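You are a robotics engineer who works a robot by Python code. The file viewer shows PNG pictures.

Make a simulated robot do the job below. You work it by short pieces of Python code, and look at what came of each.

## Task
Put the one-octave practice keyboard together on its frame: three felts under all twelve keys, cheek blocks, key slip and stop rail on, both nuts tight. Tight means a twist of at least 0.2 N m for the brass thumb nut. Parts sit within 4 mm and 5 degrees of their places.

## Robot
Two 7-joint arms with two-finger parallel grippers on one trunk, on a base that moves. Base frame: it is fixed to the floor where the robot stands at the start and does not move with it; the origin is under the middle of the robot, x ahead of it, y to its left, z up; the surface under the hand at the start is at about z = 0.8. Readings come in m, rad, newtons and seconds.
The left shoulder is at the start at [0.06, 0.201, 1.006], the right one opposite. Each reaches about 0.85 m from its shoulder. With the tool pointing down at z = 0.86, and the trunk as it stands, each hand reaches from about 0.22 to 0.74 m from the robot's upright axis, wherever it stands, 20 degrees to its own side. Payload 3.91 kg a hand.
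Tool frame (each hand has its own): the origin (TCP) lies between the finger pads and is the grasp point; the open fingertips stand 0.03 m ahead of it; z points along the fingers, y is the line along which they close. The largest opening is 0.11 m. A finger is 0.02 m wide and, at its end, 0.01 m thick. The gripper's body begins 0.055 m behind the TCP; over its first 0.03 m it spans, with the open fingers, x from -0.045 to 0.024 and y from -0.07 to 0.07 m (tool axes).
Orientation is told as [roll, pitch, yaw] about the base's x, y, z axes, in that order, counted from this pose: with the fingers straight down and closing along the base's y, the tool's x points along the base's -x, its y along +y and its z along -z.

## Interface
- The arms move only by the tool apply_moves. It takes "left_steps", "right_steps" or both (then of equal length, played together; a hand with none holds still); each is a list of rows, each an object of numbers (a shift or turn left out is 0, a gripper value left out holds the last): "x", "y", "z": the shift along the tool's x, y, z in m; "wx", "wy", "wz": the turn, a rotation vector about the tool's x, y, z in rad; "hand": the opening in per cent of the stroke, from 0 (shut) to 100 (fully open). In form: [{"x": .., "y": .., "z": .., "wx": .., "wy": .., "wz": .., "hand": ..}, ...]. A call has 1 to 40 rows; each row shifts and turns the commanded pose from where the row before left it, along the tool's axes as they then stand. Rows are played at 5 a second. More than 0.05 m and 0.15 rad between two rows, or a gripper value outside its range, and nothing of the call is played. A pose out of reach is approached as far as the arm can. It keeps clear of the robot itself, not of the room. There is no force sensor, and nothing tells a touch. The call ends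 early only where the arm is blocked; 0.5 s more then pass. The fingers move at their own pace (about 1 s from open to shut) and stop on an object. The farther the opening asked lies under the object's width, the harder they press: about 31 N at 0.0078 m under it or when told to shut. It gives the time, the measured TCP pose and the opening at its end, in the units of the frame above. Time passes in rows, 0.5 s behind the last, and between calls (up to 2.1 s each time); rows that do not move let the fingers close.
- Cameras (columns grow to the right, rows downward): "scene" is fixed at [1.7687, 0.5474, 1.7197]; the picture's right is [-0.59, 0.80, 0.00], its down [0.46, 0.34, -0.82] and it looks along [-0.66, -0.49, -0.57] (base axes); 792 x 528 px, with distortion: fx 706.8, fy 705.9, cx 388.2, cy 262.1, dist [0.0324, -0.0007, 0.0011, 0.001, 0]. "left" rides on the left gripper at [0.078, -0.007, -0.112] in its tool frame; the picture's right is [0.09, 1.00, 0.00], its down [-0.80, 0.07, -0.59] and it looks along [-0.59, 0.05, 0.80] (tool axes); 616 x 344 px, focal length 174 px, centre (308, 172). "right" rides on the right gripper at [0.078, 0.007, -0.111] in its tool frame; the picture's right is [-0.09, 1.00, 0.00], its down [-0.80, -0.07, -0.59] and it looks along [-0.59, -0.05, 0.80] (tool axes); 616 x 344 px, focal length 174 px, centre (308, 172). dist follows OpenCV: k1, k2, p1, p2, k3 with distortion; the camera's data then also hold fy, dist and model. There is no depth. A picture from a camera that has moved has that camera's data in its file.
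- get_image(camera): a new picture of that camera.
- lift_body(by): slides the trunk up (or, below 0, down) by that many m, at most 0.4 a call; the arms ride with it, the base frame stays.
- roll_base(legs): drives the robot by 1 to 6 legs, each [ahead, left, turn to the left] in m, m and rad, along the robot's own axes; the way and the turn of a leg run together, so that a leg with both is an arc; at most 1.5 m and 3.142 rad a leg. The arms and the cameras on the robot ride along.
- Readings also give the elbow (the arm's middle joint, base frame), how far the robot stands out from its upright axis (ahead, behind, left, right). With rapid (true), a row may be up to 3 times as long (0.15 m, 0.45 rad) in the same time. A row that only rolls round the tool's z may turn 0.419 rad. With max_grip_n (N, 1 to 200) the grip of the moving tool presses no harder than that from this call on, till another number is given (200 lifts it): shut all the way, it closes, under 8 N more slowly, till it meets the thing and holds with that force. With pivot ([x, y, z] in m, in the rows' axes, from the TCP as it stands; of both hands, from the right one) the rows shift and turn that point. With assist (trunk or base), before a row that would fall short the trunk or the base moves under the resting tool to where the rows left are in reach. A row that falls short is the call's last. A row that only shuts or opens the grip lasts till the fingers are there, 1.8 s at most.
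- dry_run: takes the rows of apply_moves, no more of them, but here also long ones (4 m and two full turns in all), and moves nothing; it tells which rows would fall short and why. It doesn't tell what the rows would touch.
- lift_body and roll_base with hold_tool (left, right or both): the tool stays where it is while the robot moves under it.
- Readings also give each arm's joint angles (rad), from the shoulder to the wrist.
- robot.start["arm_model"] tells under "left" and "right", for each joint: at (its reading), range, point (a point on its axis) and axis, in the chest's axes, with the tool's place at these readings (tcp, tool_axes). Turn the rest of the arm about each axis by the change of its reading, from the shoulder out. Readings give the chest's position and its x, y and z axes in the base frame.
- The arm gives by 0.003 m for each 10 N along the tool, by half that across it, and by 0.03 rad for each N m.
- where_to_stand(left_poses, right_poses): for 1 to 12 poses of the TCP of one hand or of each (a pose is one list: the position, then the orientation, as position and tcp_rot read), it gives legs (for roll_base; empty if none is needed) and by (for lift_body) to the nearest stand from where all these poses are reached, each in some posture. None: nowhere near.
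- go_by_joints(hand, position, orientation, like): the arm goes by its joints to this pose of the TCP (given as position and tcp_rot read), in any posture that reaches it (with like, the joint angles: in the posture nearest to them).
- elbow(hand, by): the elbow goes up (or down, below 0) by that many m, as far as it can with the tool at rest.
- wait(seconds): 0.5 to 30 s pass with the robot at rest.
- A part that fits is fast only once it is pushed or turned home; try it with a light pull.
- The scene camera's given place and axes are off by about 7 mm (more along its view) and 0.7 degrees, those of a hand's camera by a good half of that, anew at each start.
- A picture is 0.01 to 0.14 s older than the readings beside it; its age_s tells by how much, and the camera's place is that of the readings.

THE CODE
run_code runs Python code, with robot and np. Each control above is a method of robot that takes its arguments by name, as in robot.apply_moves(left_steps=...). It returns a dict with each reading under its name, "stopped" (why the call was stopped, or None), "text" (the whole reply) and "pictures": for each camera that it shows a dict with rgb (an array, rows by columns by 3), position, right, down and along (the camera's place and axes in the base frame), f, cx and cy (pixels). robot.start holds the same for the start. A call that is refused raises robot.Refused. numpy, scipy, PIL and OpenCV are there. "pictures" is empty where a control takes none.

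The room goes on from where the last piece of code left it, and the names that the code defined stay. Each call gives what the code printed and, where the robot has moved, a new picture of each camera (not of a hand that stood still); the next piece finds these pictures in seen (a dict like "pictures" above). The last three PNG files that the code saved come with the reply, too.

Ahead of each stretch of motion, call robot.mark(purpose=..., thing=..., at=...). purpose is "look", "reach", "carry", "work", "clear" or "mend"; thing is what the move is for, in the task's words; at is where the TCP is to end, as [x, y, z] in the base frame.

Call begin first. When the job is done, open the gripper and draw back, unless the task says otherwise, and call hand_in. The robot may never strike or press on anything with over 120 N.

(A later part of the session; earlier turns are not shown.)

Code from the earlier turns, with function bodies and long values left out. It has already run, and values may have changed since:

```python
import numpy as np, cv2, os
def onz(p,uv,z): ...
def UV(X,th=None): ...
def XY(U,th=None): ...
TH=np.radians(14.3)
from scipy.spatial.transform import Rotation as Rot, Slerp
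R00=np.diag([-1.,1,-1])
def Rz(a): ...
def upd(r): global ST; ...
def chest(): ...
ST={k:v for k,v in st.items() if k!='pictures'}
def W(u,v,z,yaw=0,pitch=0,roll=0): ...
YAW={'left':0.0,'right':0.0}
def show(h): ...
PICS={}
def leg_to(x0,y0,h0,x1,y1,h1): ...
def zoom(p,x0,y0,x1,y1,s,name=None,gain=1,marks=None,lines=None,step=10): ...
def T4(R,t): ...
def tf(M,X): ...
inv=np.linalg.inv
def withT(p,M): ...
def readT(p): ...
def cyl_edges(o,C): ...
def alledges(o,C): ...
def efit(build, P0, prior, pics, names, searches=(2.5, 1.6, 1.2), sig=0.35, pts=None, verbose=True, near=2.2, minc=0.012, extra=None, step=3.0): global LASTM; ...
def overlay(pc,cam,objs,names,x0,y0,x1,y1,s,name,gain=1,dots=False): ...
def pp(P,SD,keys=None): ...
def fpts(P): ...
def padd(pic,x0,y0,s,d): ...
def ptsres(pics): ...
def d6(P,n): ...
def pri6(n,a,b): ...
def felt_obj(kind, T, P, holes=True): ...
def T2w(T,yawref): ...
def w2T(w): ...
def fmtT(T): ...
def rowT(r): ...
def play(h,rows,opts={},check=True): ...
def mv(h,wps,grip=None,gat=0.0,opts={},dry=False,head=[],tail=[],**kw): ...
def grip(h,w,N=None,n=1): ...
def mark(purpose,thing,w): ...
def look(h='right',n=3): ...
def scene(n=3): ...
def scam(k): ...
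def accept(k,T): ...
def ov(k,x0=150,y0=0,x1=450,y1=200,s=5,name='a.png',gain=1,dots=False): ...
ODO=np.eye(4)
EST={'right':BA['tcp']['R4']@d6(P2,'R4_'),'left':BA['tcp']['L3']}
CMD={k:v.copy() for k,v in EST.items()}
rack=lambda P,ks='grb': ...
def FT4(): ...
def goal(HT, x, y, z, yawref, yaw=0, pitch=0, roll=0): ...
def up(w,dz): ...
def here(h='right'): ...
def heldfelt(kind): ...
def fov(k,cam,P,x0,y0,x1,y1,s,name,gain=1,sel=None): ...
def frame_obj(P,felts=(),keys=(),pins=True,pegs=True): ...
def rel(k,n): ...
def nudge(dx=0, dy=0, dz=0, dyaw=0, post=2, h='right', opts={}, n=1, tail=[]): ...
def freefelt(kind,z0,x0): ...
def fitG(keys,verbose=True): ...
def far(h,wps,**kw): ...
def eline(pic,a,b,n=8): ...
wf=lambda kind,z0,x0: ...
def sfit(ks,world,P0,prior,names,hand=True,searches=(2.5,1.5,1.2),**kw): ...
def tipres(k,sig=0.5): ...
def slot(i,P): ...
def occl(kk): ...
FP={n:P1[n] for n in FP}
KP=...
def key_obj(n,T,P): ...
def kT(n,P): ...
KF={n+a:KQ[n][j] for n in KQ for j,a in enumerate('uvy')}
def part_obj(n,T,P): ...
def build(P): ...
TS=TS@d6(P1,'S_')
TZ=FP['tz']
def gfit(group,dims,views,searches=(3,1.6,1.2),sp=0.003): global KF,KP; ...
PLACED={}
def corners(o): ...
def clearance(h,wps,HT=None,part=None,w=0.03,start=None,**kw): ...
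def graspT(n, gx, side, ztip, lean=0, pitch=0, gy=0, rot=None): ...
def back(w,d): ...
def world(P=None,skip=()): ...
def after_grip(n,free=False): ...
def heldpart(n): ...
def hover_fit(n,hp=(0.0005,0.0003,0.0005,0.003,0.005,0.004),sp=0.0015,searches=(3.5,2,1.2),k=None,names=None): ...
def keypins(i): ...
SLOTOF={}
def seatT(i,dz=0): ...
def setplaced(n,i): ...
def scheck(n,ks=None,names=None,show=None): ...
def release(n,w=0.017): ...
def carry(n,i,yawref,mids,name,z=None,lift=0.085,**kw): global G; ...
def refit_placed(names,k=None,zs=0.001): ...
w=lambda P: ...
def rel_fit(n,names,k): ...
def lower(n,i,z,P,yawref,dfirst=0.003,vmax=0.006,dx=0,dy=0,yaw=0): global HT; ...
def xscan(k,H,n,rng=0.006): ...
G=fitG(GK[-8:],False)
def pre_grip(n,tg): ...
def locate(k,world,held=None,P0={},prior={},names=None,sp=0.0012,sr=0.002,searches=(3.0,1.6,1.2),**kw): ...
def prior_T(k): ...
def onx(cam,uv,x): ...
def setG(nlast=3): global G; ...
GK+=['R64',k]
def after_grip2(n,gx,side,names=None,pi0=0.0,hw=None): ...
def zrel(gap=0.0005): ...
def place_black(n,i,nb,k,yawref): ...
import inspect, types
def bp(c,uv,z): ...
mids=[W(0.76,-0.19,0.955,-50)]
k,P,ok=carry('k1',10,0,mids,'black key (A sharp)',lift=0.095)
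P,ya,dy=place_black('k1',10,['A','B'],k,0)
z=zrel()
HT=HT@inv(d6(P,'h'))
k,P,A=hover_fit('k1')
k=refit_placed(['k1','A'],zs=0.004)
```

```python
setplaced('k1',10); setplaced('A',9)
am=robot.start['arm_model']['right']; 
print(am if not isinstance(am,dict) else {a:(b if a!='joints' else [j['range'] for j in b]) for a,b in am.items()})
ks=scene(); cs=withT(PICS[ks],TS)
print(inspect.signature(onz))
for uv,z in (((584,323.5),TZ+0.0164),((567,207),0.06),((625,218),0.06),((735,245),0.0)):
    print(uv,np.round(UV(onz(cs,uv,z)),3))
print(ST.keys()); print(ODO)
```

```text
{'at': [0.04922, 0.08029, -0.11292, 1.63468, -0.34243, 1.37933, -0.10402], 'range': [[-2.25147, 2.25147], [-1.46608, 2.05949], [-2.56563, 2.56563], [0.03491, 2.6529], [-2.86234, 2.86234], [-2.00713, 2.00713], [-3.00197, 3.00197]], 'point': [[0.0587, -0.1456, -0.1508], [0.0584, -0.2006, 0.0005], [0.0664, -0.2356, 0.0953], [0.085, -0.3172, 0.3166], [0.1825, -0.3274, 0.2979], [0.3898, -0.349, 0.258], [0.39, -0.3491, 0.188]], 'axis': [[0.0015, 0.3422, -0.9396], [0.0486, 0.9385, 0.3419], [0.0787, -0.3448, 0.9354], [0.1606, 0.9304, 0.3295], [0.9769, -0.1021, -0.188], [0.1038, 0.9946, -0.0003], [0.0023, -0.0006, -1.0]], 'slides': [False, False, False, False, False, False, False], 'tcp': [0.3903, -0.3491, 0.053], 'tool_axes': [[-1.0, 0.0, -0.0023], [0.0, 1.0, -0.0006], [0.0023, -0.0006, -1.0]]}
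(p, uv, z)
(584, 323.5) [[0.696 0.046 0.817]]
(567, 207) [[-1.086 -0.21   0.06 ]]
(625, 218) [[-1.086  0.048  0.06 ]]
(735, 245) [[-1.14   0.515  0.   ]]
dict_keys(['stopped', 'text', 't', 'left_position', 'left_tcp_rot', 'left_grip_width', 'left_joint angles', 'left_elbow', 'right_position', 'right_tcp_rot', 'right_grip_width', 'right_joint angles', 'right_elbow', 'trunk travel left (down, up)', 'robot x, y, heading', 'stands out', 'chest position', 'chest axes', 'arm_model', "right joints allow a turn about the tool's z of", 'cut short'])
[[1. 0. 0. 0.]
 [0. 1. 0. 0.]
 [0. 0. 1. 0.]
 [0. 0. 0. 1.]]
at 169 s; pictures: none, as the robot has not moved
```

```python
def T2row(A,B):
    D=inv(A)@B; r=Rot.from_matrix(D[:3,:3]).as_rotvec()
    return dict(x=float(D[0,3]),y=float(D[1,3]),z=float(D[2,3]),wx=float(r[0]),wy=float(r[1]),wz=float(r[2]))
def dryseq(wps,sh=(0,0,0),first=[],h='right'):
    s=np.array([*XY(np.array([sh[0],sh[1],0.0]))[:2],sh[2]]) if any(sh) else np.zeros(3)
    A=G@CMD[h]; rows=[]
    for i,w_ in enumerate(list(first)+list(wps)):
        B=w2T(w_).copy()
        if i>=len(first): B[:3,3]+=s
        rows.append(T2row(A,B)); A=B
    r=robot.dry_run(**{h+'_steps':rows}); print(r['text'][:700]); return r
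setG()
print(ST['stands out'],ST['robot x, y, heading'],ST['trunk travel left (down, up)'],UV(np.array(ST['chest position'])))
def fw(x,y,z,yaw=0,pitch=0,roll=0):
    p=UV(tf(FT4(),[x,y,z])); return W(p[0],p[1],p[2],yaw,pitch,roll)
gG=T2w(graspT('G',0.04,1,0.005),TH-np.pi/2); g2=T2w(graspT('k2',0.035,1,0.0105),TH-np.pi/2); g3=T2w(graspT('k3',0.035,1,0.0105),TH-np.pi/2)
pG=fw(0.0427,slot(7,FP),0.065); p2=fw(0.05,slot(6,FP),0.078); p3=fw(0.05,slot(8,FP),0.078)
for w_ in (gG,g2,g3,pG,p2,p3): print(fmtT(w2T(w_)))
for d in (0.225,0.24):
    print('d',d)
    dryseq([up(gG,0.1),gG,up(gG,0.11),W(0.58,-0.42,0.95,-70),up(pG,0.08),pG,up(pG,0.08),up(g2,0.1),g2,up(g2,0.1),up(p2,0.07),p2,up(p2,0.07),up(g3,0.1),g3,up(g3,0.1),up(p3,0.07),p3],sh=(d,-0.01,0),first=[up(here(),0.07)])
```

```text
[0.499, 0.287, 0.296, 0.635] [0.2916, -0.2209, 1.226] [-0.567, 0.023] [ 0.23127476 -0.28660488  1.123     ]
(0.3465 -0.4020 0.8353) r0.00 p0.00 y-102.84
(0.4326 -0.3346 0.8408) r0.00 p0.00 y-89.70
(0.4678 -0.3878 0.8408) r0.00 p0.00 y-89.88
(0.8116 -0.4146 0.8653) r0.00 p0.00 y0.00
(0.8188 -0.4012 0.8783) r0.00 p0.00 y0.00
(0.8189 -0.4279 0.8783) r0.00 p0.00 y0.00
d 0.225
every row is in reach
d 0.24
every row is in reach
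at 169 s; pictures: scene
```

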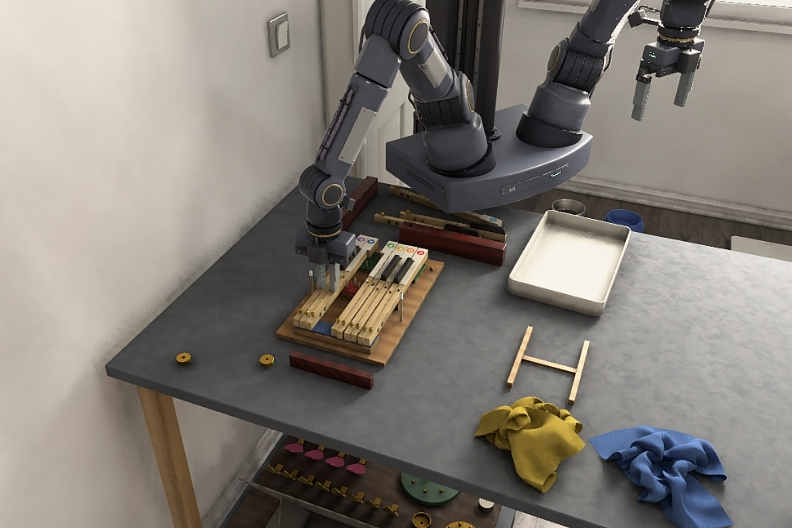

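```python
for d in (0.17,0.19,0.21,0.26,0.28):
    print('d',d)
    dryseq([up(gG,0.1),gG,up(gG,0.11),W(0.58,-0.42,0.95,-70),up(pG,0.08),pG,up(pG,0.08),up(g2,0.1),g2,up(g2,0.1),up(p2,0.07),p2,up(p2,0.07),up(g3,0.1),g3,up(g3,0.1),up(p3,0.07),p3],sh=(d,-0.01,0),first=[up(here(),0.07)])
import dis
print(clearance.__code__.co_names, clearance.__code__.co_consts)
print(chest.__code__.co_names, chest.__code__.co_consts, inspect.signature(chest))
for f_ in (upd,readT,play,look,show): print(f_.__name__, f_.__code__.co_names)
```

```text
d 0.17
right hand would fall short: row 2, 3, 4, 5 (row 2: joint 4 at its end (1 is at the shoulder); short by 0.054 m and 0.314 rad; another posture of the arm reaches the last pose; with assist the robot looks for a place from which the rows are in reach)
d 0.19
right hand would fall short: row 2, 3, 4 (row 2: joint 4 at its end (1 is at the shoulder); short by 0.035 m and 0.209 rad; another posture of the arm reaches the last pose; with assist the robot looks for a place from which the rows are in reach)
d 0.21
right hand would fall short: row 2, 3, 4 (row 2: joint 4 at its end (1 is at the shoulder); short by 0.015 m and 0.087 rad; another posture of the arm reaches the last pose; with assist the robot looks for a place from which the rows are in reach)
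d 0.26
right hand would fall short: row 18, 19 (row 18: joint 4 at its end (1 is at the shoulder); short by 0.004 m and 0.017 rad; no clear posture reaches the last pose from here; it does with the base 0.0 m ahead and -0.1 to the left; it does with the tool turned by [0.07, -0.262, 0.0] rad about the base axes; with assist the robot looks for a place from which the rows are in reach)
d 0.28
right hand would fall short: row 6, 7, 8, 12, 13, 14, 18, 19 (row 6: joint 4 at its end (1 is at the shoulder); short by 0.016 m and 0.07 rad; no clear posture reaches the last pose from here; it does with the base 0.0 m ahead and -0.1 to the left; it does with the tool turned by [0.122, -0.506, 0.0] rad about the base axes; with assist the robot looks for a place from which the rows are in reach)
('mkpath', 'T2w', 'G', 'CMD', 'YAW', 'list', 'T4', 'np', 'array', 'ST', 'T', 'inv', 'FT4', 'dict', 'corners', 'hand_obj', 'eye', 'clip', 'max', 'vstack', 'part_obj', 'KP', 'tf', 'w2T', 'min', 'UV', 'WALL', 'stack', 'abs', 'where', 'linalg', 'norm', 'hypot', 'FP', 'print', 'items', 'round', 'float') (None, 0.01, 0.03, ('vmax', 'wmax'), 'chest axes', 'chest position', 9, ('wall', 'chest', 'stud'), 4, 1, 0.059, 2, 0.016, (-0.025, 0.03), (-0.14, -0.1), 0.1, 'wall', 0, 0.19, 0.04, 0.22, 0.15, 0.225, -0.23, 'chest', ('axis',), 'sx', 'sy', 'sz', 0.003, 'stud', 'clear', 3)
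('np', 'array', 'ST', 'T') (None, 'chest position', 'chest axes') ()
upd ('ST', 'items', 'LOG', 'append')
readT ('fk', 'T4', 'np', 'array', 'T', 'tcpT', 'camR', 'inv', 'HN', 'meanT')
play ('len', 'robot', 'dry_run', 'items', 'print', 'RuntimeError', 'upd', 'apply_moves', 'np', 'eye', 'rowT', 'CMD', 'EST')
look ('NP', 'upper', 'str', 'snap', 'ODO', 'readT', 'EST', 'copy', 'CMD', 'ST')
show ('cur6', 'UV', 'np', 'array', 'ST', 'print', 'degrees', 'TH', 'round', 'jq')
at 169 s; pictures: scene
```

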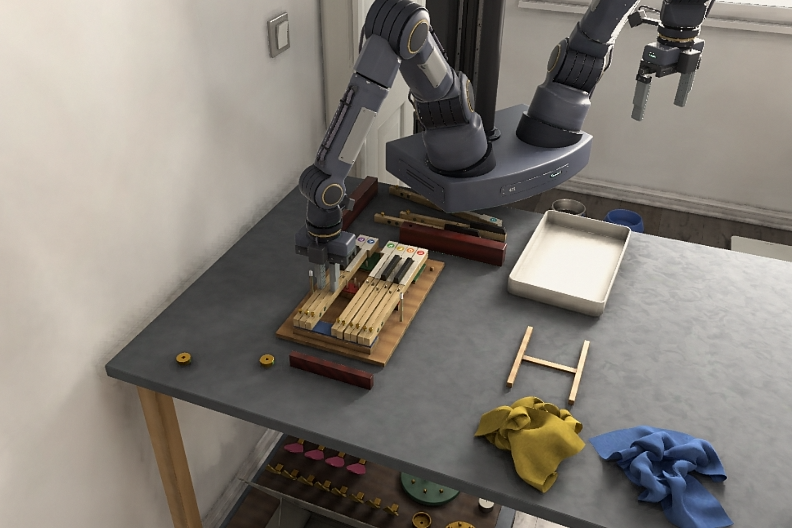

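```python
gc1=T2w(graspT('ch1',-0.08,-1,0.02),TH+np.pi/2); gc2=T2w(graspT('ch2',-0.08,-1,0.02),TH-np.pi)
print(fmtT(w2T(gc1)),fmtT(w2T(gc2)))
for d,e in ((0.19,0.07),(0.205,0.07),(0.225,0.07),(0.205,0.055)):
    print('d',d,e)
    dryseq([up(gG,0.1),gG,up(gG,0.11),W(0.58,-0.42,0.95,-70),up(pG,0.08),pG,up(pG,0.08),up(g2,0.1),g2,up(g2,0.1),up(p2,0.07),p2,up(p2,0.07),up(g3,0.1),g3,up(g3,0.1),up(p3,0.07),p3],sh=(d,-e,0),first=[up(here(),0.07)])
print('cheeks')
dryseq([up(p3,0.07),up(gc1,0.1),gc1,up(gc1,0.12),fw(-0.03,0.0986,0.17,179),fw(-0.03,0.0986,0.06,179),fw(-0.03,0.0986,0.17,179),W(*UV(gc2[:3])[:2],0.96,179),W(*UV(gc2[:3]),179),W(*UV(gc2[:3])[:2],0.97,179),fw(-0.03,-0.0986,0.17,179),fw(-0.03,-0.0986,0.06,179)],sh=(0.205,-0.07,0),first=[up(here(),0.07)])
print(dis.Bytecode(look).dis()[:3000])
```

```text
(0.5272 -0.3056 0.8503) r0.00 p0.00 y89.50 (0.4839 -0.5613 0.8503) r0.00 p0.00 y-179.67
d 0.19 0.07
every row is in reach
d 0.205 0.07
every row is in reach
d 0.225 0.07
every row is in reach
d 0.205 0.055
every row is in reach
cheeks
right hand would fall short: row 9, 10, 11, 12 (row 9: joint 1, 6 at its end (1 is at the shoulder); short by 0.115 m and 0.0 rad; another posture of the arm reaches the last pose; with assist the robot looks for a place from which the rows are in reach)
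 28           RESUME                   0

 29           LOAD_GLOBAL              0 (NP)
              LOAD_CONST               1 (0)
              COPY                     2
              COPY                     2
              BINARY_SUBSCR
              LOAD_CONST               2 (1)
              BINARY_OP               13 (+=)
              SWAP                     3
              SWAP                     2
              STORE_SUBSCR
              LOAD_FAST                0 (h)
              LOAD_CONST               1 (0)
              BINARY_SUBSCR
              LOAD_ATTR                3 (upper + NULL|self)
              CALL                     0
              LOAD_GLOBAL              5 (str + NULL)
              LOAD_GLOBAL              0 (NP)
              LOAD_CONST               1 (0)
              BINARY_SUBSCR
              CALL                     1
              BINARY_OP                0 (+)
              STORE_FAST               2 (k)
              LOAD_GLOBAL              7 (snap + NULL)
              LOAD_FAST_LOAD_FAST      2 (h, k)
              LOAD_FAST                1 (n)
              CALL                     3
              STORE_FAST               3 (p)
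              LOAD_CONST               3 (307.5)
              LOAD_FAST                3 (p)
              LOAD_CONST               4 ('cx')
              STORE_SUBSCR
              LOAD_CONST               5 (171.5)
              LOAD_FAST                3 (p)
              LOAD_CONST               6 ('cy')
              STORE_SUBSCR
              LOAD_GLOBAL              8 (ODO)
              LOAD_GLOBAL             11 (readT + NULL)
              LOAD_FAST                3 (p)
              CALL                     1
              BINARY_OP                4 (@)
              LOAD_FAST                3 (p)
              LOAD_CONST               7 ('read')
              STORE_SUBSCR
              LOAD_GLOBAL             12 (EST)
              LOAD_FAST                0 (h)
              BINARY_SUBSCR
              LOAD_ATTR               15 (copy + NULL|self)
              CALL                     0
              LOAD_FAST                3 (p)
              LOAD_CONST               8 ('est')
              STORE_SUBSCR
              LOAD_GLOBAL             16 (CMD)
              LOAD_FAST                0 (h)
              BINARY_SUBSCR
              LOAD_ATTR               15 (copy + NULL|self)
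              CALL                     0
              LOAD_FAST                3 (p)
              LOAD_CONST               9 ('cmd')
              STORE_SUBSCR
              LOAD_GLOBAL             18 (ST)
              LOAD_FAST                0 (h)
              LOAD_CONST              10 ('_grip_width')
              BINARY_OP                0 (+)
              BINARY_SUBSCR
              LOAD_FAST                3 (p)
              LOAD_CONST              11 ('w')
              STORE_SUBSCR
              LOAD_FAST                2 (k)
              RETURN_VALUE
at 169 s; pictures: scene
```

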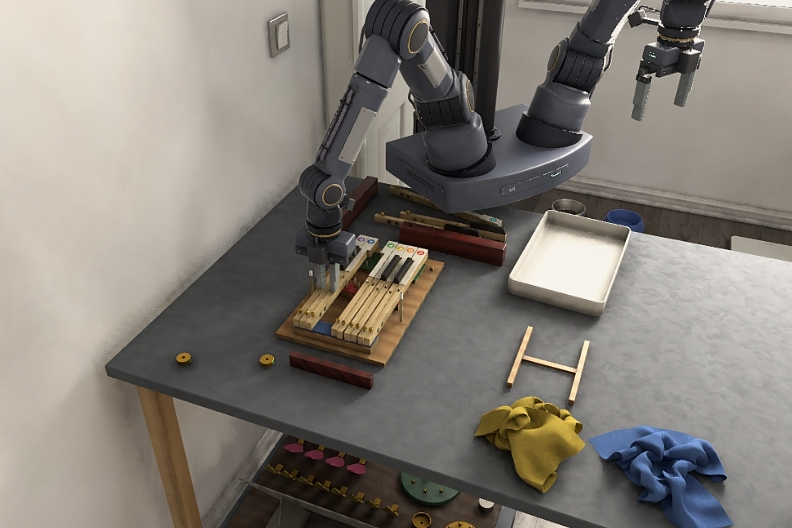

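```python
def baseT():
    x,y,h_=ST['robot x, y, heading']; return T4(Rz(h_),[x,y,0])
def roll(du,dv,dh=0.0):
    global G
    B0=baseT(); x,y,h_=ST['robot x, y, heading']; d=XY(np.array([du,dv,0.0]))[:2]
    leg=[float(a) for a in leg_to(x,y,h_,x+d[0],y+d[1],h_+dh)]; print('leg',np.round(leg,4))
    r=robot.roll_base(legs=[leg]); upd(r); print(r['stopped'],r.get('cut short'),ST['robot x, y, heading'],'wanted',np.round([x+d[0],y+d[1],h_+dh],4))
    D=baseT()@inv(B0)
    for hh in CMD: CMD[hh]=D@CMD[hh]; EST[hh]=ODO@D@inv(ODO)@EST[hh]; YAW[hh]+=ST['robot x, y, heading'][2]-h_
    G=ODO@D@inv(ODO)@G@inv(D); show('right'); return r
print(list(CMD),list(EST),list(YAW))
t=up(here(),0.075); mark('clear','black key (A sharp)',t); mv('right',[t],post=0)
mark('reach','G key',gG); r=roll(-0.205,0.07); print(r['text'][:600])
```

```text
['right', 'left'] ['right', 'left'] ['left', 'right']
right t=170.0 uvz=(0.8192 -0.4553 0.9538) roll 0.11 pitch 0.06 yaw 0.77 grip 0.0173 elbow [ 0.632 -0.362  1.393] q [ 0.6   0.39 -0.77  1.8   0.26  0.73 -0.48]
leg [-0.0568  0.209   0.    ]
None None [0.079, -0.2029, 1.23] wanted [ 0.0757 -0.2037  1.226 ]
right t=172.0 uvz=(0.6155 -0.3818 0.9529) roll 0.11 pitch 0.11 yaw 0.83 grip 0.0173 elbow [ 0.428 -0.29   1.392] q [ 0.6   0.39 -0.77  1.8   0.26  0.73 -0.48]
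t: 172.0
left_position: [0.2168, 0.2194, 1.2101]
left_tcp_rot: [0.002, 0.002, 1.228]
left_grip_width: 0.1097
left_joint angles: [-0.6, 0.538, 0.044, 1.293, -0.302, 1.527, 0.686]
left_elbow: [-0.0505, 0.0549, 1.4273]
right_position: [0.6907, -0.2179, 0.9529]
right_tcp_rot: [0.002, 0.002, 0.264]
right_grip_width: 0.0173
right_joint angles: [0.6, 0.389, -0.77, 1.796, 0.26, 0.733, -0.483]
right_elbow: [0.4862, -0.1756, 1.3925]
trunk travel left (down, up): [-0.567, 0.023]
robot x, y, heading: [0.079, -0.2029, 1.23]
stands out: [0.498, 0.287, 0.297, 0.636]
chest position: [0.0787, -0.2029, 1.122]
c
at 172 s; pictures: scene, right, left
```

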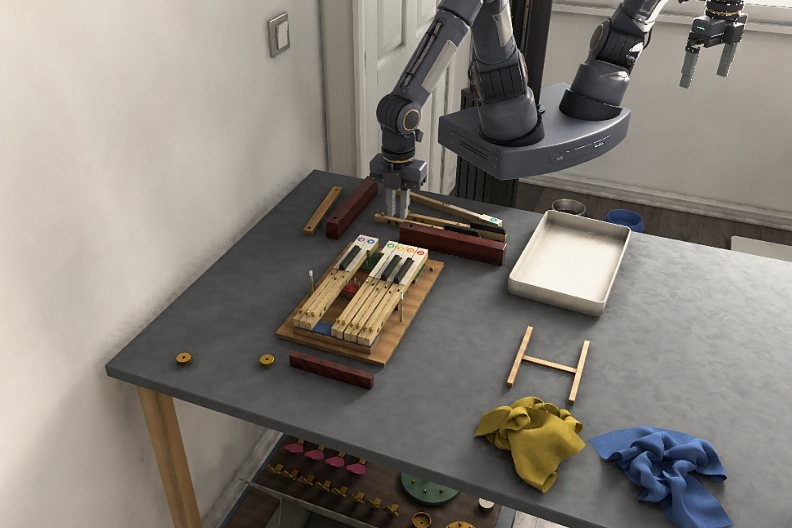

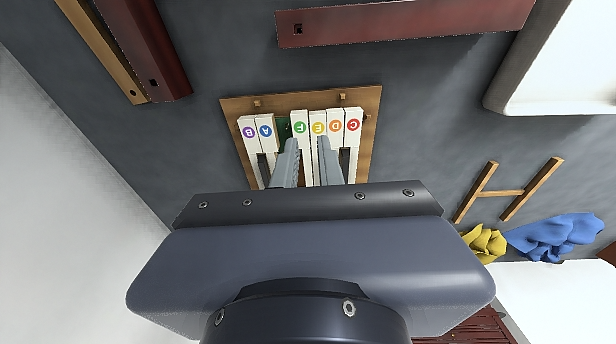

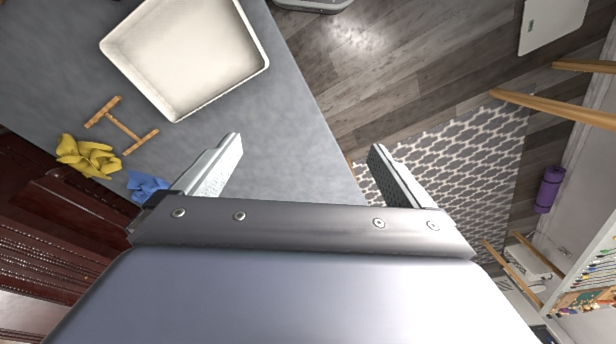

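```python
k=look()
P,SD,T=locate(k,lambda P:world(),sp=0.005,sr=0.006,searches=(5,3,1.6,1.2)); accept(k,T)
ov(k,60,0,560,220,3)
ks=scheck('k1'); scheck('A',ks)
zoom(PICS[ks],270,170,520,380,5,'b.png')
```

```text
R86/g n4 0.51px R86/ch2 n108 0.42px R86/F n29 0.30px R86/E n16 0.48px R86/B n36 0.66px R86/rail n114 0.40px R86/k1 n17 0.36px R86/k4 n9 0.43px R86/fr n65 0.32px R86/A n36 0.31px R86/C n44 0.36px R86/ch1 n223 0.48px R86/D n16 0.44px
R86 vis (0.6186 -0.3823 0.9536) r0.10 p0.70 y0.89 | read-vis [ 2.6  0.5  0.3  0.1 -9.6  1.2] pred-vis [-0.2  1.2 -1.  -1.5 -8.2  1.7]
S87/fr n193 0.38px S87/k1 n76 0.37px
x -0.4±1.0  y 0.1±0.5  z -0.8±0.9  ro 7.3±16.7  pi 6.4±4.3  ya 7.1±2.9
S87/fr n193 0.38px S87/A n112 0.34px
x -0.1±1.0  y 0.1±0.5  z -0.3±0.8  ro -12.9±13.6  pi 2.5±2.7  ya -0.1±1.8
at 172 s; pictures: a.png, b.png
```

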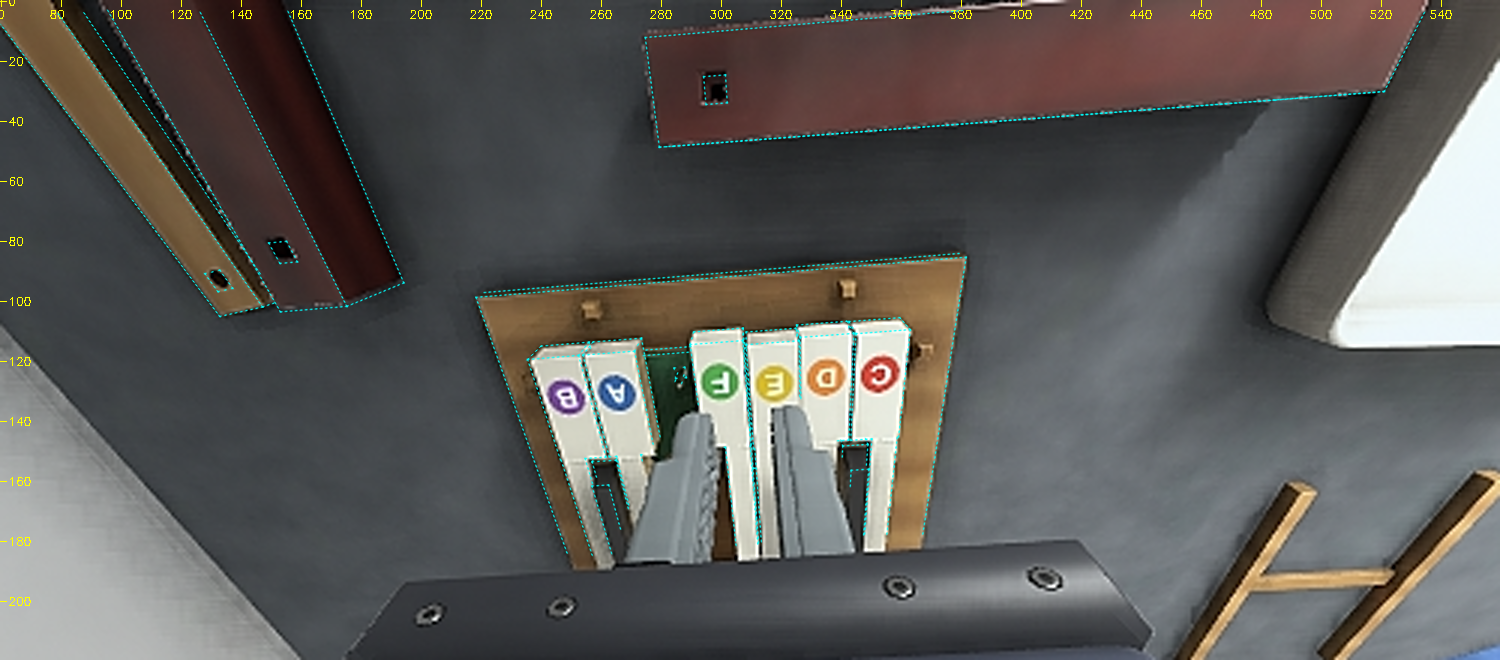

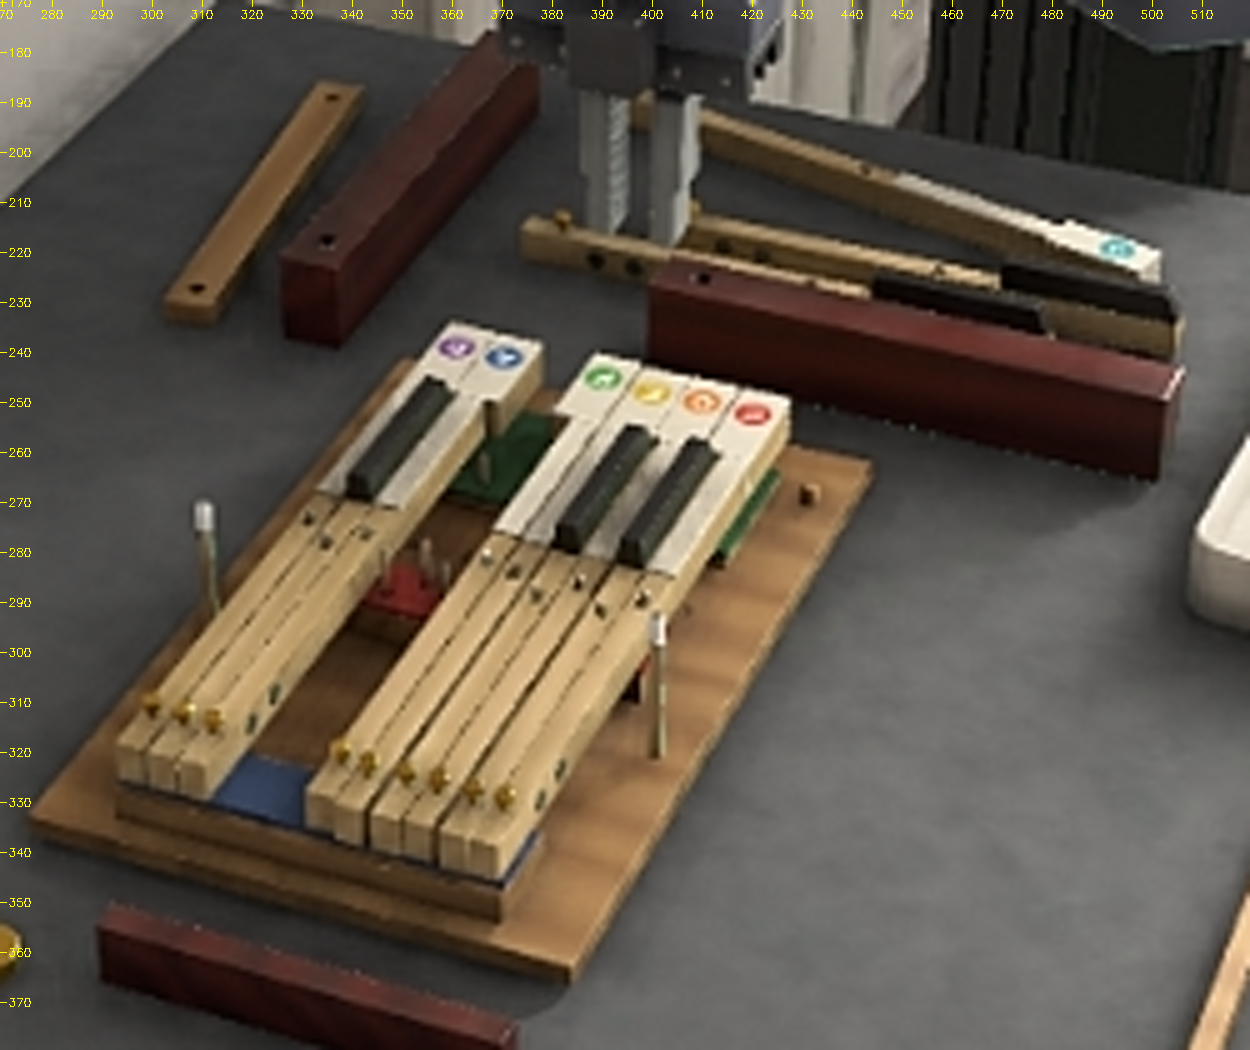

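```python
def freeparts(ns):
    def w_(P): return {**world(skip=ns),**{m:part_obj(m,kT(m,P),KP) for m in ns}}
    P0={m+a:KF[m+a] for m in ns for a in 'uvy'}; pr={m+a:(0.006 if a=='y' else 0.0015) for m in ns for a in 'uvy'}
    return w_,P0,pr
w_,P0,pr=freeparts(['ch1','ch2','rail'])
P,SD,T=locate(k,w_,P0=P0,prior=pr,sp=0.002,sr=0.002); pp(P,SD,list(pr)); accept(k,T); KF.update({a:P[a] for a in pr}); GK.append(k)
w_,P0,pr=freeparts(['G','k2','k3'])
P,SD=sfit(ks,w_,P0,pr,['fr','G','k2','k3','ch1']); pp(P,SD,list(pr)); print({a:round(P0[a]*1000,1) for a in pr})
setG(); n='G'; tg=graspT(n,0.04,1,0.005); tgw=T2w(tg,TH-np.pi/2)
wps=[W(0.42,-0.40,0.945,-70),up(tgw,0.07),up(tgw,0.03)]
print(clearance('right',wps+[tgw],w=0.03)); far('right',wps+[tgw],dry=True)
```

```text
R86/g n4 0.49px R86/ch2 n117 0.38px R86/F n28 0.28px R86/E n16 0.48px R86/B n36 0.49px R86/rail n114 0.27px R86/k1 n17 0.46px R86/k4 n10 0.51px R86/fr n65 0.20px R86/A n35 0.36px R86/C n42 0.29px R86/ch1 n143 0.59px R86/D n16 0.46px
ch1u 525.3±0.2  ch1v -386.5±0.2  ch1y -1584.1±1.8  ch2u 562.0±0.2  ch2v -561.2±0.3  ch2y 9.3±4.0  railu 477.9±0.3  railv -636.5±0.5  raily 1689.3±3.8
R86 vis (0.6174 -0.3824 0.9537) r0.06 p0.32 y0.87 | read-vis [ 1.4  0.5  0.3 -0.6 -3.   0.7] pred-vis [-1.4  1.2 -0.9 -2.2 -1.5  1.3]
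S87/k3 n20 0.47px S87/fr n194 0.41px S87/G n71 0.22px S87/k2 n44 0.19px S87/ch1 n92 0.45px
Gu 355.3±0.4  Gv -362.3±0.5  Gy -1795.0±3.5  k2u 432.3±0.5  k2v -300.0±0.8  k2y -1563.2±4.5  k3u 468.1±0.8  k3v -352.7±0.9  k3y -1568.1±5.4
{'Gu': np.float64(355.4), 'Gv': np.float64(-363.0), 'Gy': np.float64(-1795.0), 'k2u': np.float64(432.4), 'k2v': np.float64(-299.6), 'k2y': np.float64(-1565.5), 'k3u': np.float64(467.7), 'k3v': np.float64(-352.8), 'k3y': np.float64(-1568.8)}
clear {'wall': 0.319, 'chest': 0.078, 'stud': 0.201}
{'wall': np.float64(0.31858042415973564), 'chest': np.float64(0.07818959776253046), 'stud': np.float64(0.20116446784038)}
17 every row is in reach
at 172 s; pictures: scene
```

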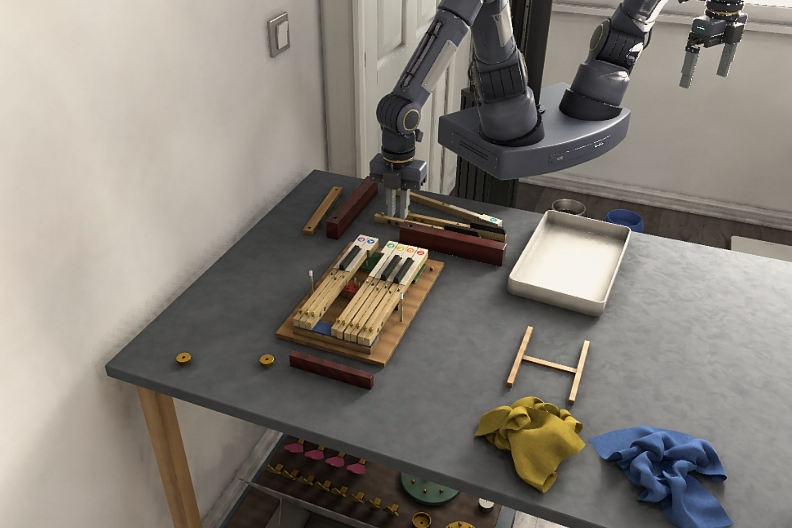

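```python
names=['F','A','E','B','C','D']
def w2(P):
    o=world(skip=names); o.update({m:part_obj(m,seatT(SLOTOF[m])@d6(P,m+'_'),KP) for m in names}); return o
pr={}
for m in names: pr.update({m+'_0':0.0015,m+'_1':0.0006,m+'_2':0.0004,m+'_5':0.005})
P,SD,T=locate(k,w2,P0={a:0.0 for a in pr},prior=pr,names=['fr']+names,searches=(1.6,1.2,1.0),step=1.5)
for m in names: print(m,'dx %.2f  head dy %.2f'%(P[m+'_0']*1000,(P[m+'_1']-0.135*P[m+'_5'])*1000))
ov(k,225,95,375,165,10)
for pi in (15,-15):
    t=graspT('G',-0.035,1,0.006,pitch=pi); print(pi,fmtT(t),np.round(UV(t[:3,2]),3),np.round(UV(t[:3,3]-0.205*t[:3,2]),3))
```

```text
R86/F n77 0.37px R86/E n20 0.38px R86/B n76 0.28px R86/fr n137 0.23px R86/A n76 0.30px R86/C n113 0.31px R86/D n46 0.43px
F dx -1.77  head dy -0.41
A dx -0.13  head dy -0.51
E dx 0.66  head dy -0.03
B dx 0.06  head dy -0.46
C dx 0.05  head dy 0.44
D dx -0.77  head dy -0.16
15 (0.3615 -0.3365 0.8353) r-0.00 p15.00 y-102.84 [ 0.058  0.252 -0.966] [ 0.35  -0.388  1.033]
-15 (0.3649 -0.3213 0.8353) r0.00 p-15.00 y-102.84 [-0.058 -0.252 -0.966] [ 0.377 -0.27   1.033]
at 172 s; pictures: a.png
```

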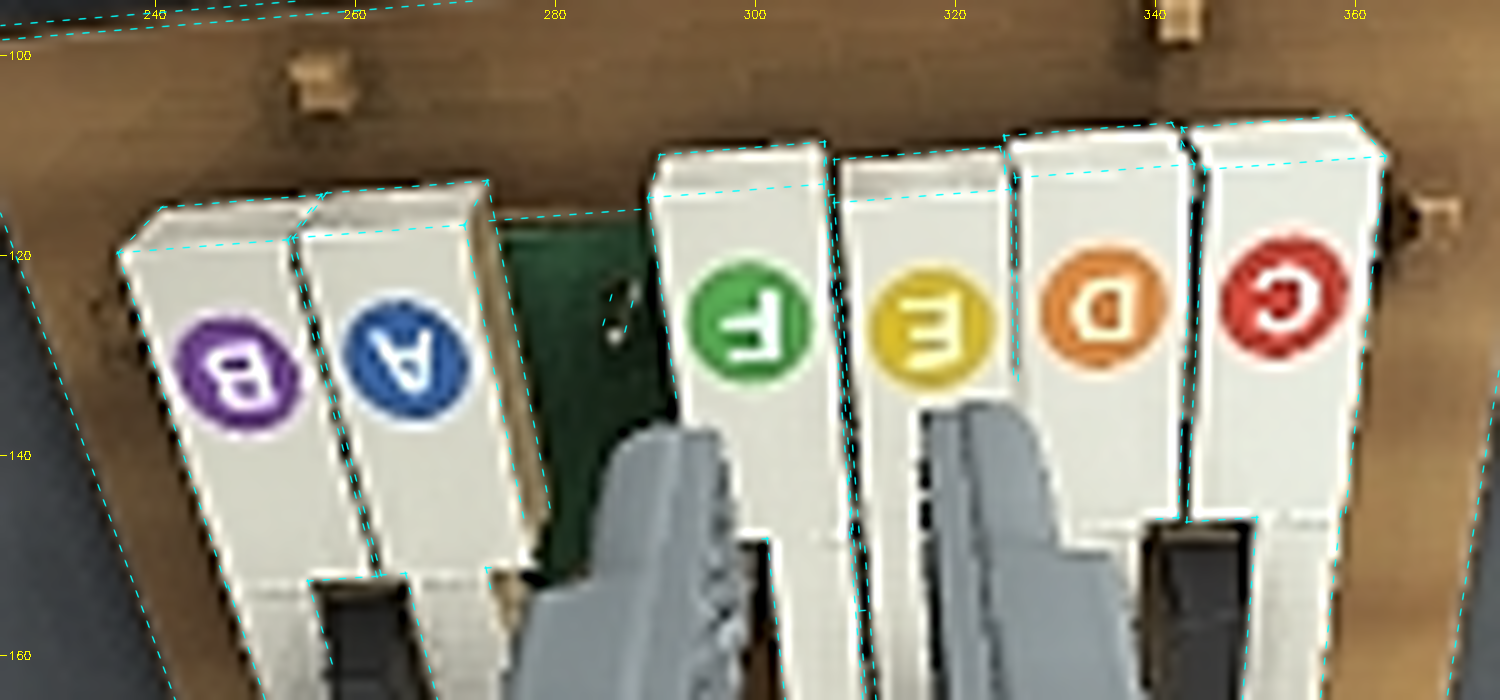

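```python
for m in names: PLACED[m]=seatT(SLOTOF[m])@d6(P,m+'_')
n='G'; KF.update(Gu=0.3553,Gv=-0.3626); tg=graspT(n,-0.045,1,0.007,pitch=15); tgw=T2w(tg,TH-np.pi/2)
pre=up(tgw,0.028)
wps=[W(0.44,-0.37,0.93,-75,10),up(tgw,0.06)+np.array([0.012,0,0,0,0,0]),pre]
m=clearance('right',wps+[tgw],w=0.03); far('right',wps+[tgw],dry=True)
assert m['chest']>0.02
mark('reach','G key',tgw); far('right',wps,grip=0.029,gat=0.3,post=2)
k=pre_grip(n,tg); ov(k,130,0,490,240,4)
```

```text
clear {'wall': 0.328, 'chest': 0.058, 'stud': 0.201}
17 every row is in reach
right t=175.8 uvz=(0.3612 -0.3271 0.8645) roll -0.17 pitch 15.07 yaw -103.11 grip 0.0293 elbow [ 0.47  -0.337  1.347] q [ 1.02  0.53 -0.7   2.62  1.81  0.61 -0.66]
R88/k3 n214 0.49px R88/fr n219 0.63px R88/G n162 0.23px R88/k2 n204 0.38px R88/ch1 n198 0.49px
u 355.0±0.1  v -363.6±0.2  y -1794.8±1.2  c0 -0.2±0.1  c1 0.6±0.1  c2 -1.4±0.2  c3 6.9±0.9  c4 2.3±1.0  c5 3.1±0.6
R88 vis (0.3624 -0.3279 0.8666) r-0.59 p15.19 y-103.22 | read-vis [-0.1 -1.   1.  -6.3 -1.9 -2.1] pred-vis [ 1.2  0.8  2.7 -8.6 -3.4 -6.3]
tips in part frame [-44.4  -1.1  37.3]
at 176 s; pictures: scene, right, a.png
```

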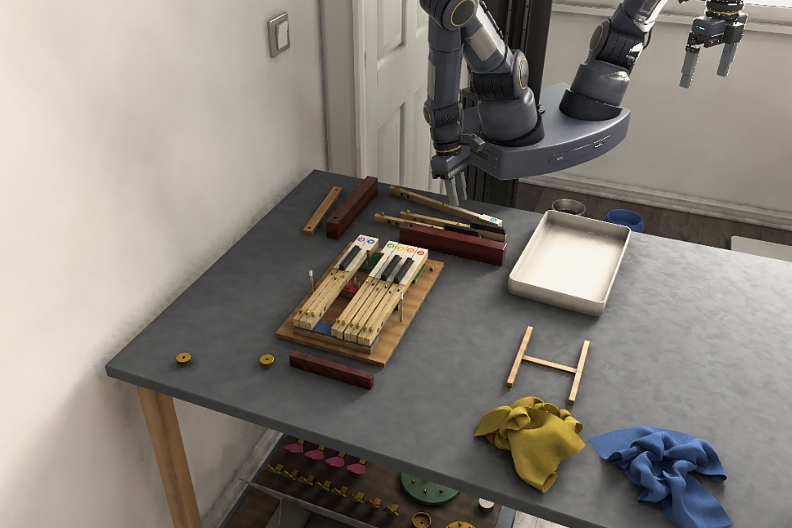

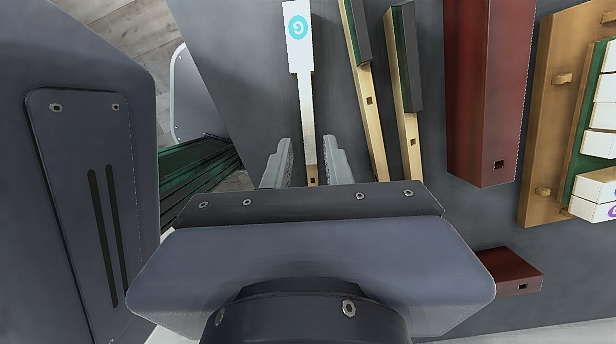

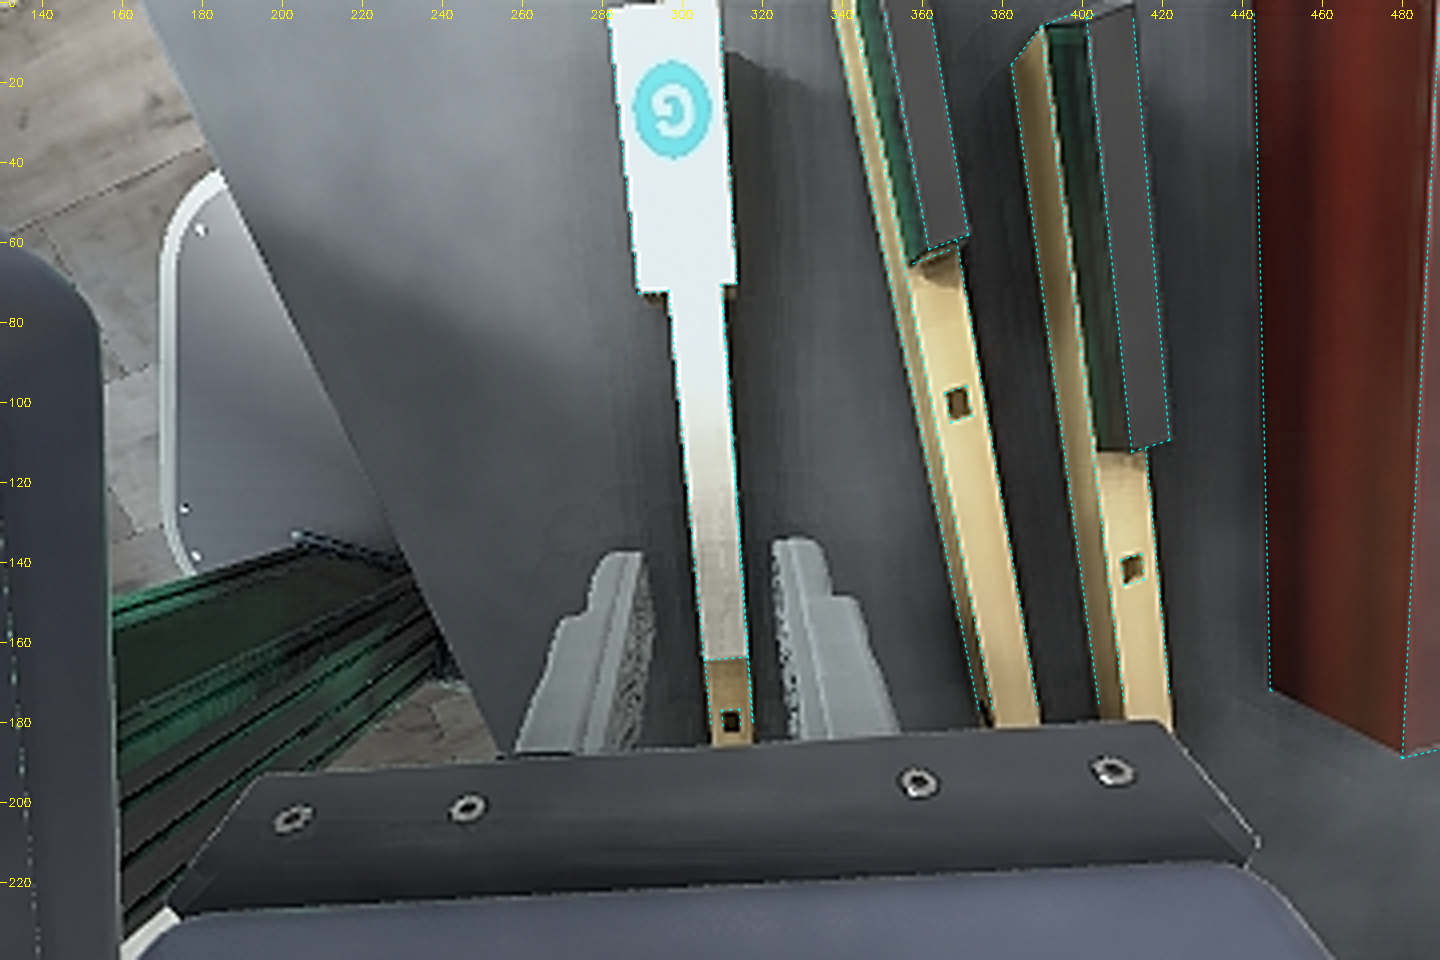

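```python
w_,P0,pr=freeparts(['G','k2','k3','ch1'])
P,SD,T=locate(k,w_,P0=P0,prior=pr,names=['G','k2','k3','ch1']); pp(P,SD,list(pr)); accept(k,T); KF.update({a:P[a] for a in pr})
tg=graspT(n,-0.045,1,0.007,pitch=15); tgw=T2w(tg,TH-np.pi/2)
mv('right',[tgw],vmax=0.012,post=1,tail=[dict(hand=0.0)])
base=T4(R00.T,[0,0,0])
H0=inv(EST['right'])@kT(n,KF); print(np.round(H0,4))
k=look()
def low(P,T):
    M=T@H0@d6(P,'h'); return np.array([tf(M,[[x,y,0] for y in (-0.006,0.006)])[:,2].min()-TZ for x in (-0.15,0.15)])
T0=prior_T(k)
pr={'h0':0.002,'h1':0.002,'h2':0.003,'h3':0.006,'h4':0.01,'h5':0.008}
P,SD,T=locate(k,lambda P:world(skip=[n]),held=lambda P,T:{n:part_obj(n,T@H0@d6(P,'h'),KP)},P0={a:0.0 for a in pr},prior=pr,searches=(4,2,1.2),names=[n,'k2','k3','ch1'],extra=lambda P:low(P,T0@d6(P,'c'))/0.0005)
pp(P,SD); accept(k,T); HT=H0@d6(P,'h'); print(np.round(HT,4)); print('tips',np.round(tf(inv(HT),[0,0,0.03])*1000,1)); ov(k,130,0,490,240,4)
```

```text
R88/k2 n204 0.37px R88/k3 n219 0.51px R88/ch1 n201 0.41px R88/G n163 0.23px
Gu 355.0±0.6  Gv -363.6±0.7  Gy -1794.6±1.9  k2u 432.1±0.6  k2v -299.3±0.6  k2y -1564.7±2.2  k3u 467.6±0.6  k3v -352.9±0.7  k3y -1569.0±2.3  ch1u 525.5±0.7  ch1v -386.1±0.7  ch1y -1577.2±2.5
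R88 vis (0.3621 -0.3277 0.8659) r-0.29 p15.15 y-103.13 | read-vis [-0.1 -0.7  0.3 -1.5 -1.2 -0.6] pred-vis [ 1.2  1.2  2.  -3.8 -2.7 -4.8]
right t=178.3 uvz=(0.3629 -0.3258 0.8365) roll 0.00 pitch 15.01 yaw -102.65 grip 0.0114 elbow [ 0.507 -0.332  1.298] q [ 1.03  0.7  -0.66  2.58  1.99  0.71 -0.79]
[[-0.9659  0.      0.2588 -0.0453]
 [-0.      1.     -0.      0.    ]
 [-0.2588 -0.     -0.9659  0.0251]
 [ 0.      0.      0.      1.    ]]
R89/k2 n206 0.37px R89/k3 n211 0.55px R89/ch1 n212 0.55px R89/G n120 0.25px
h0 0.5±0.1  h1 -0.2±0.2  h2 -1.0±0.3  h3 0.8±5.1  h4 -1.4±2.5  h5 -0.6±1.9  c0 -0.2±0.1  c1 0.5±0.1  c2 -1.3±0.2  c3 1.1±1.3  c4 1.2±1.3  c5 0.1±0.8
R89 vis (0.3641 -0.3269 0.8373) r-0.04 p15.07 y-102.69 | read-vis [ 0.6 -0.5  1.5 -1.  -1.2 -0.9] pred-vis [-0.8 -0.7  0.9 -1.3 -1.2  2.3]
[[-9.656e-01 -4.000e-04  2.601e-01 -4.600e-02]
 [-6.000e-04  1.000e+00 -8.000e-04 -2.000e-04]
 [-2.601e-01 -9.000e-04 -9.656e-01  2.590e-02]
 [ 0.000e+00  0.000e+00  0.000e+00  1.000e+00]]
tips [-45.5   0.1   8.1]
at 178 s; pictures: scene, right, a.png
```

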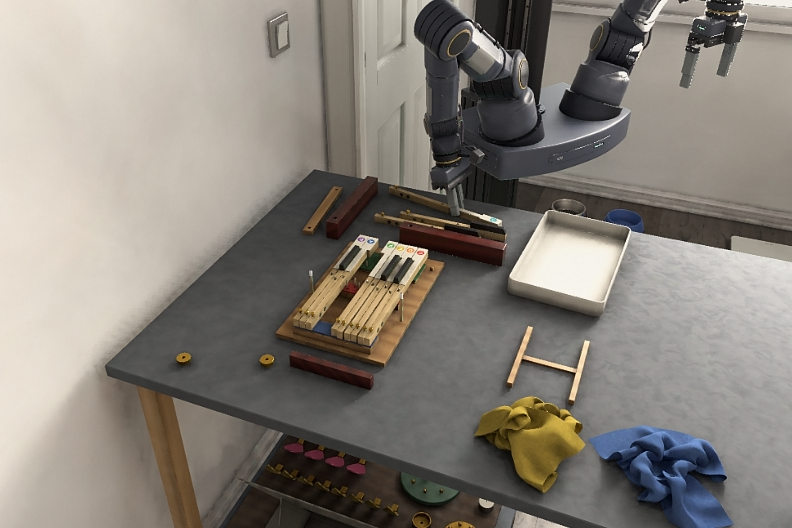

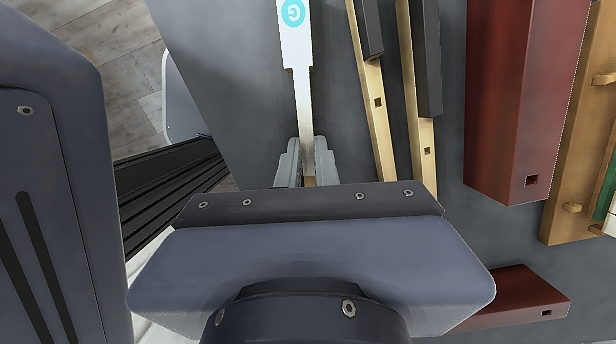

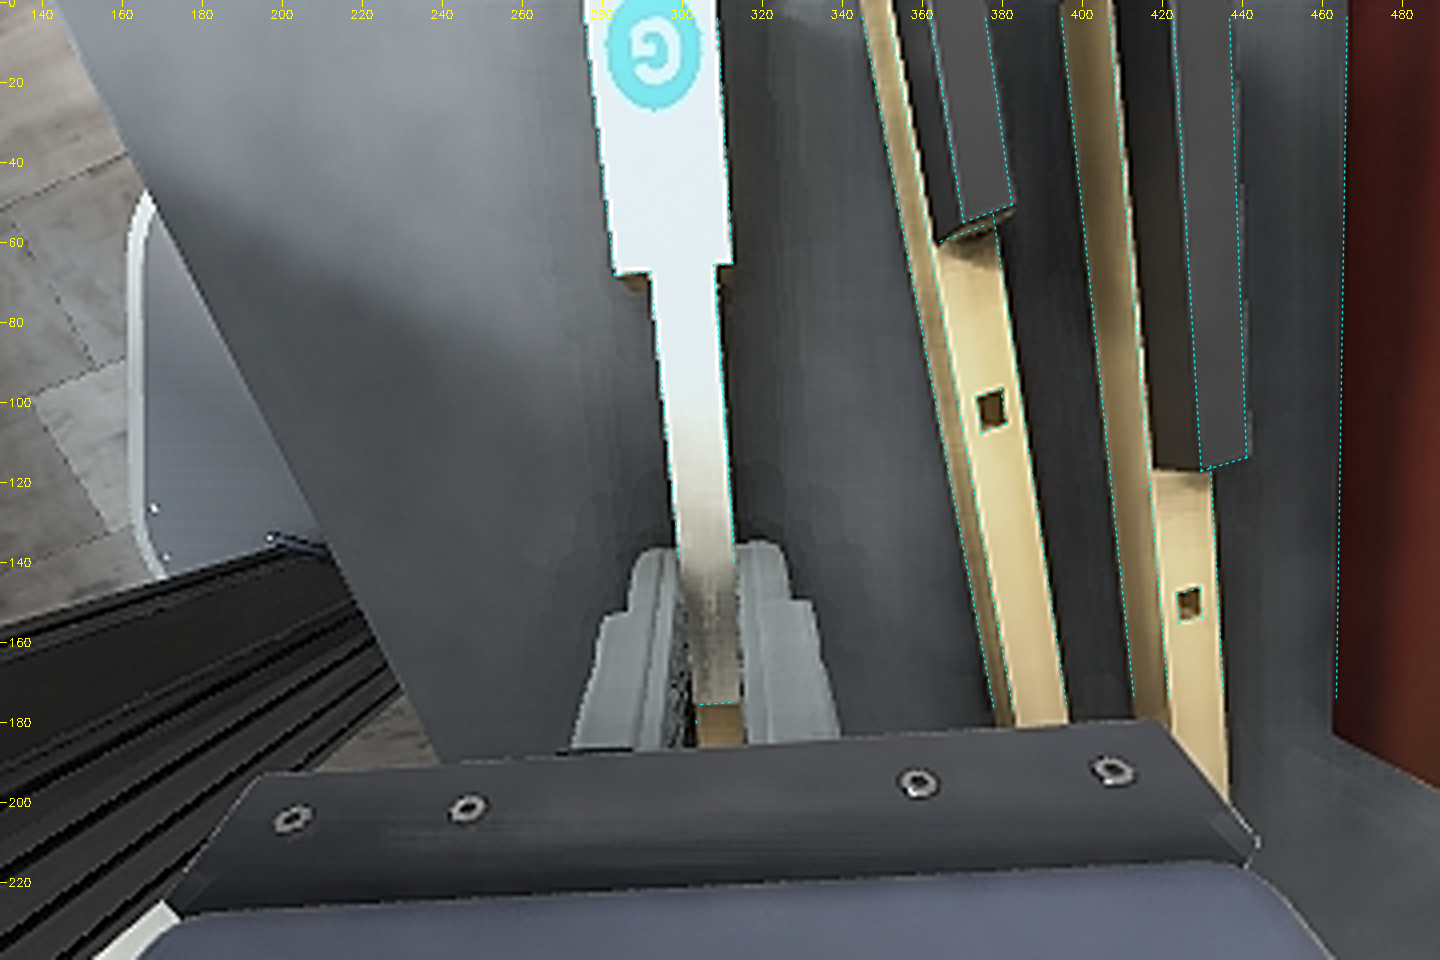

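```python
GK.append(k); setG()
h0=UV(here()[:3])
mids=[W(h0[0]+0.003,h0[1],h0[2]+0.04,-102.7,15),W(0.395,-0.345,0.925,-102,15),W(0.56,-0.39,0.95,-65,15)]
k,P,ok=carry('G',7,0,mids,'G key',lift=0); print(ok)
ov(k,200,0,440,160,6)
```

```text
goal (0.7339 -0.4148 0.8932) r-0.05 p15.08 y0.32
clear {'wall': 0.215, 'chest': 0.058, 'stud': 0.027}
right t=182.9 uvz=(0.7339 -0.4147 0.8903) roll 0.06 pitch 15.30 yaw 0.37 grip 0.0114 elbow [ 0.54  -0.304  1.244] q [ 0.95  0.91 -0.58  0.95  0.28  1.29 -0.39]
Traceback (most recent call last):
  File "code98", line 4, in <module>
    k,P,ok=carry('G',7,0,mids,'G key',lift=0); print(ok)
           ~~~~~^^^^^^^^^^^^^^^^^^^^^^^^^^^^^
  File "code51", line 8, in carry
    k,P,A=hover_fit(n,sp=0.002,searches=(4.5,2,1.2),**kw); GK.append(k)
          ~~~~~~~~~^^^^^^^^^^^^^^^^^^^^^^^^^^^^^^^^^^^^^^
  File "code64", line 14, in locate
    pr={**prior,**pri6('c',sp,sr)}; Q0={**P0,**{'c%d'%i:d[i] for i in range(6)}}
                                       ^^^^^^^^^^^^^^^^^^^^^^^^^^^^^^^^^^^^^^^^^
TypeError: 'numpy.ndarray' object is not a mapping
at 183 s; pictures: scene, right
```

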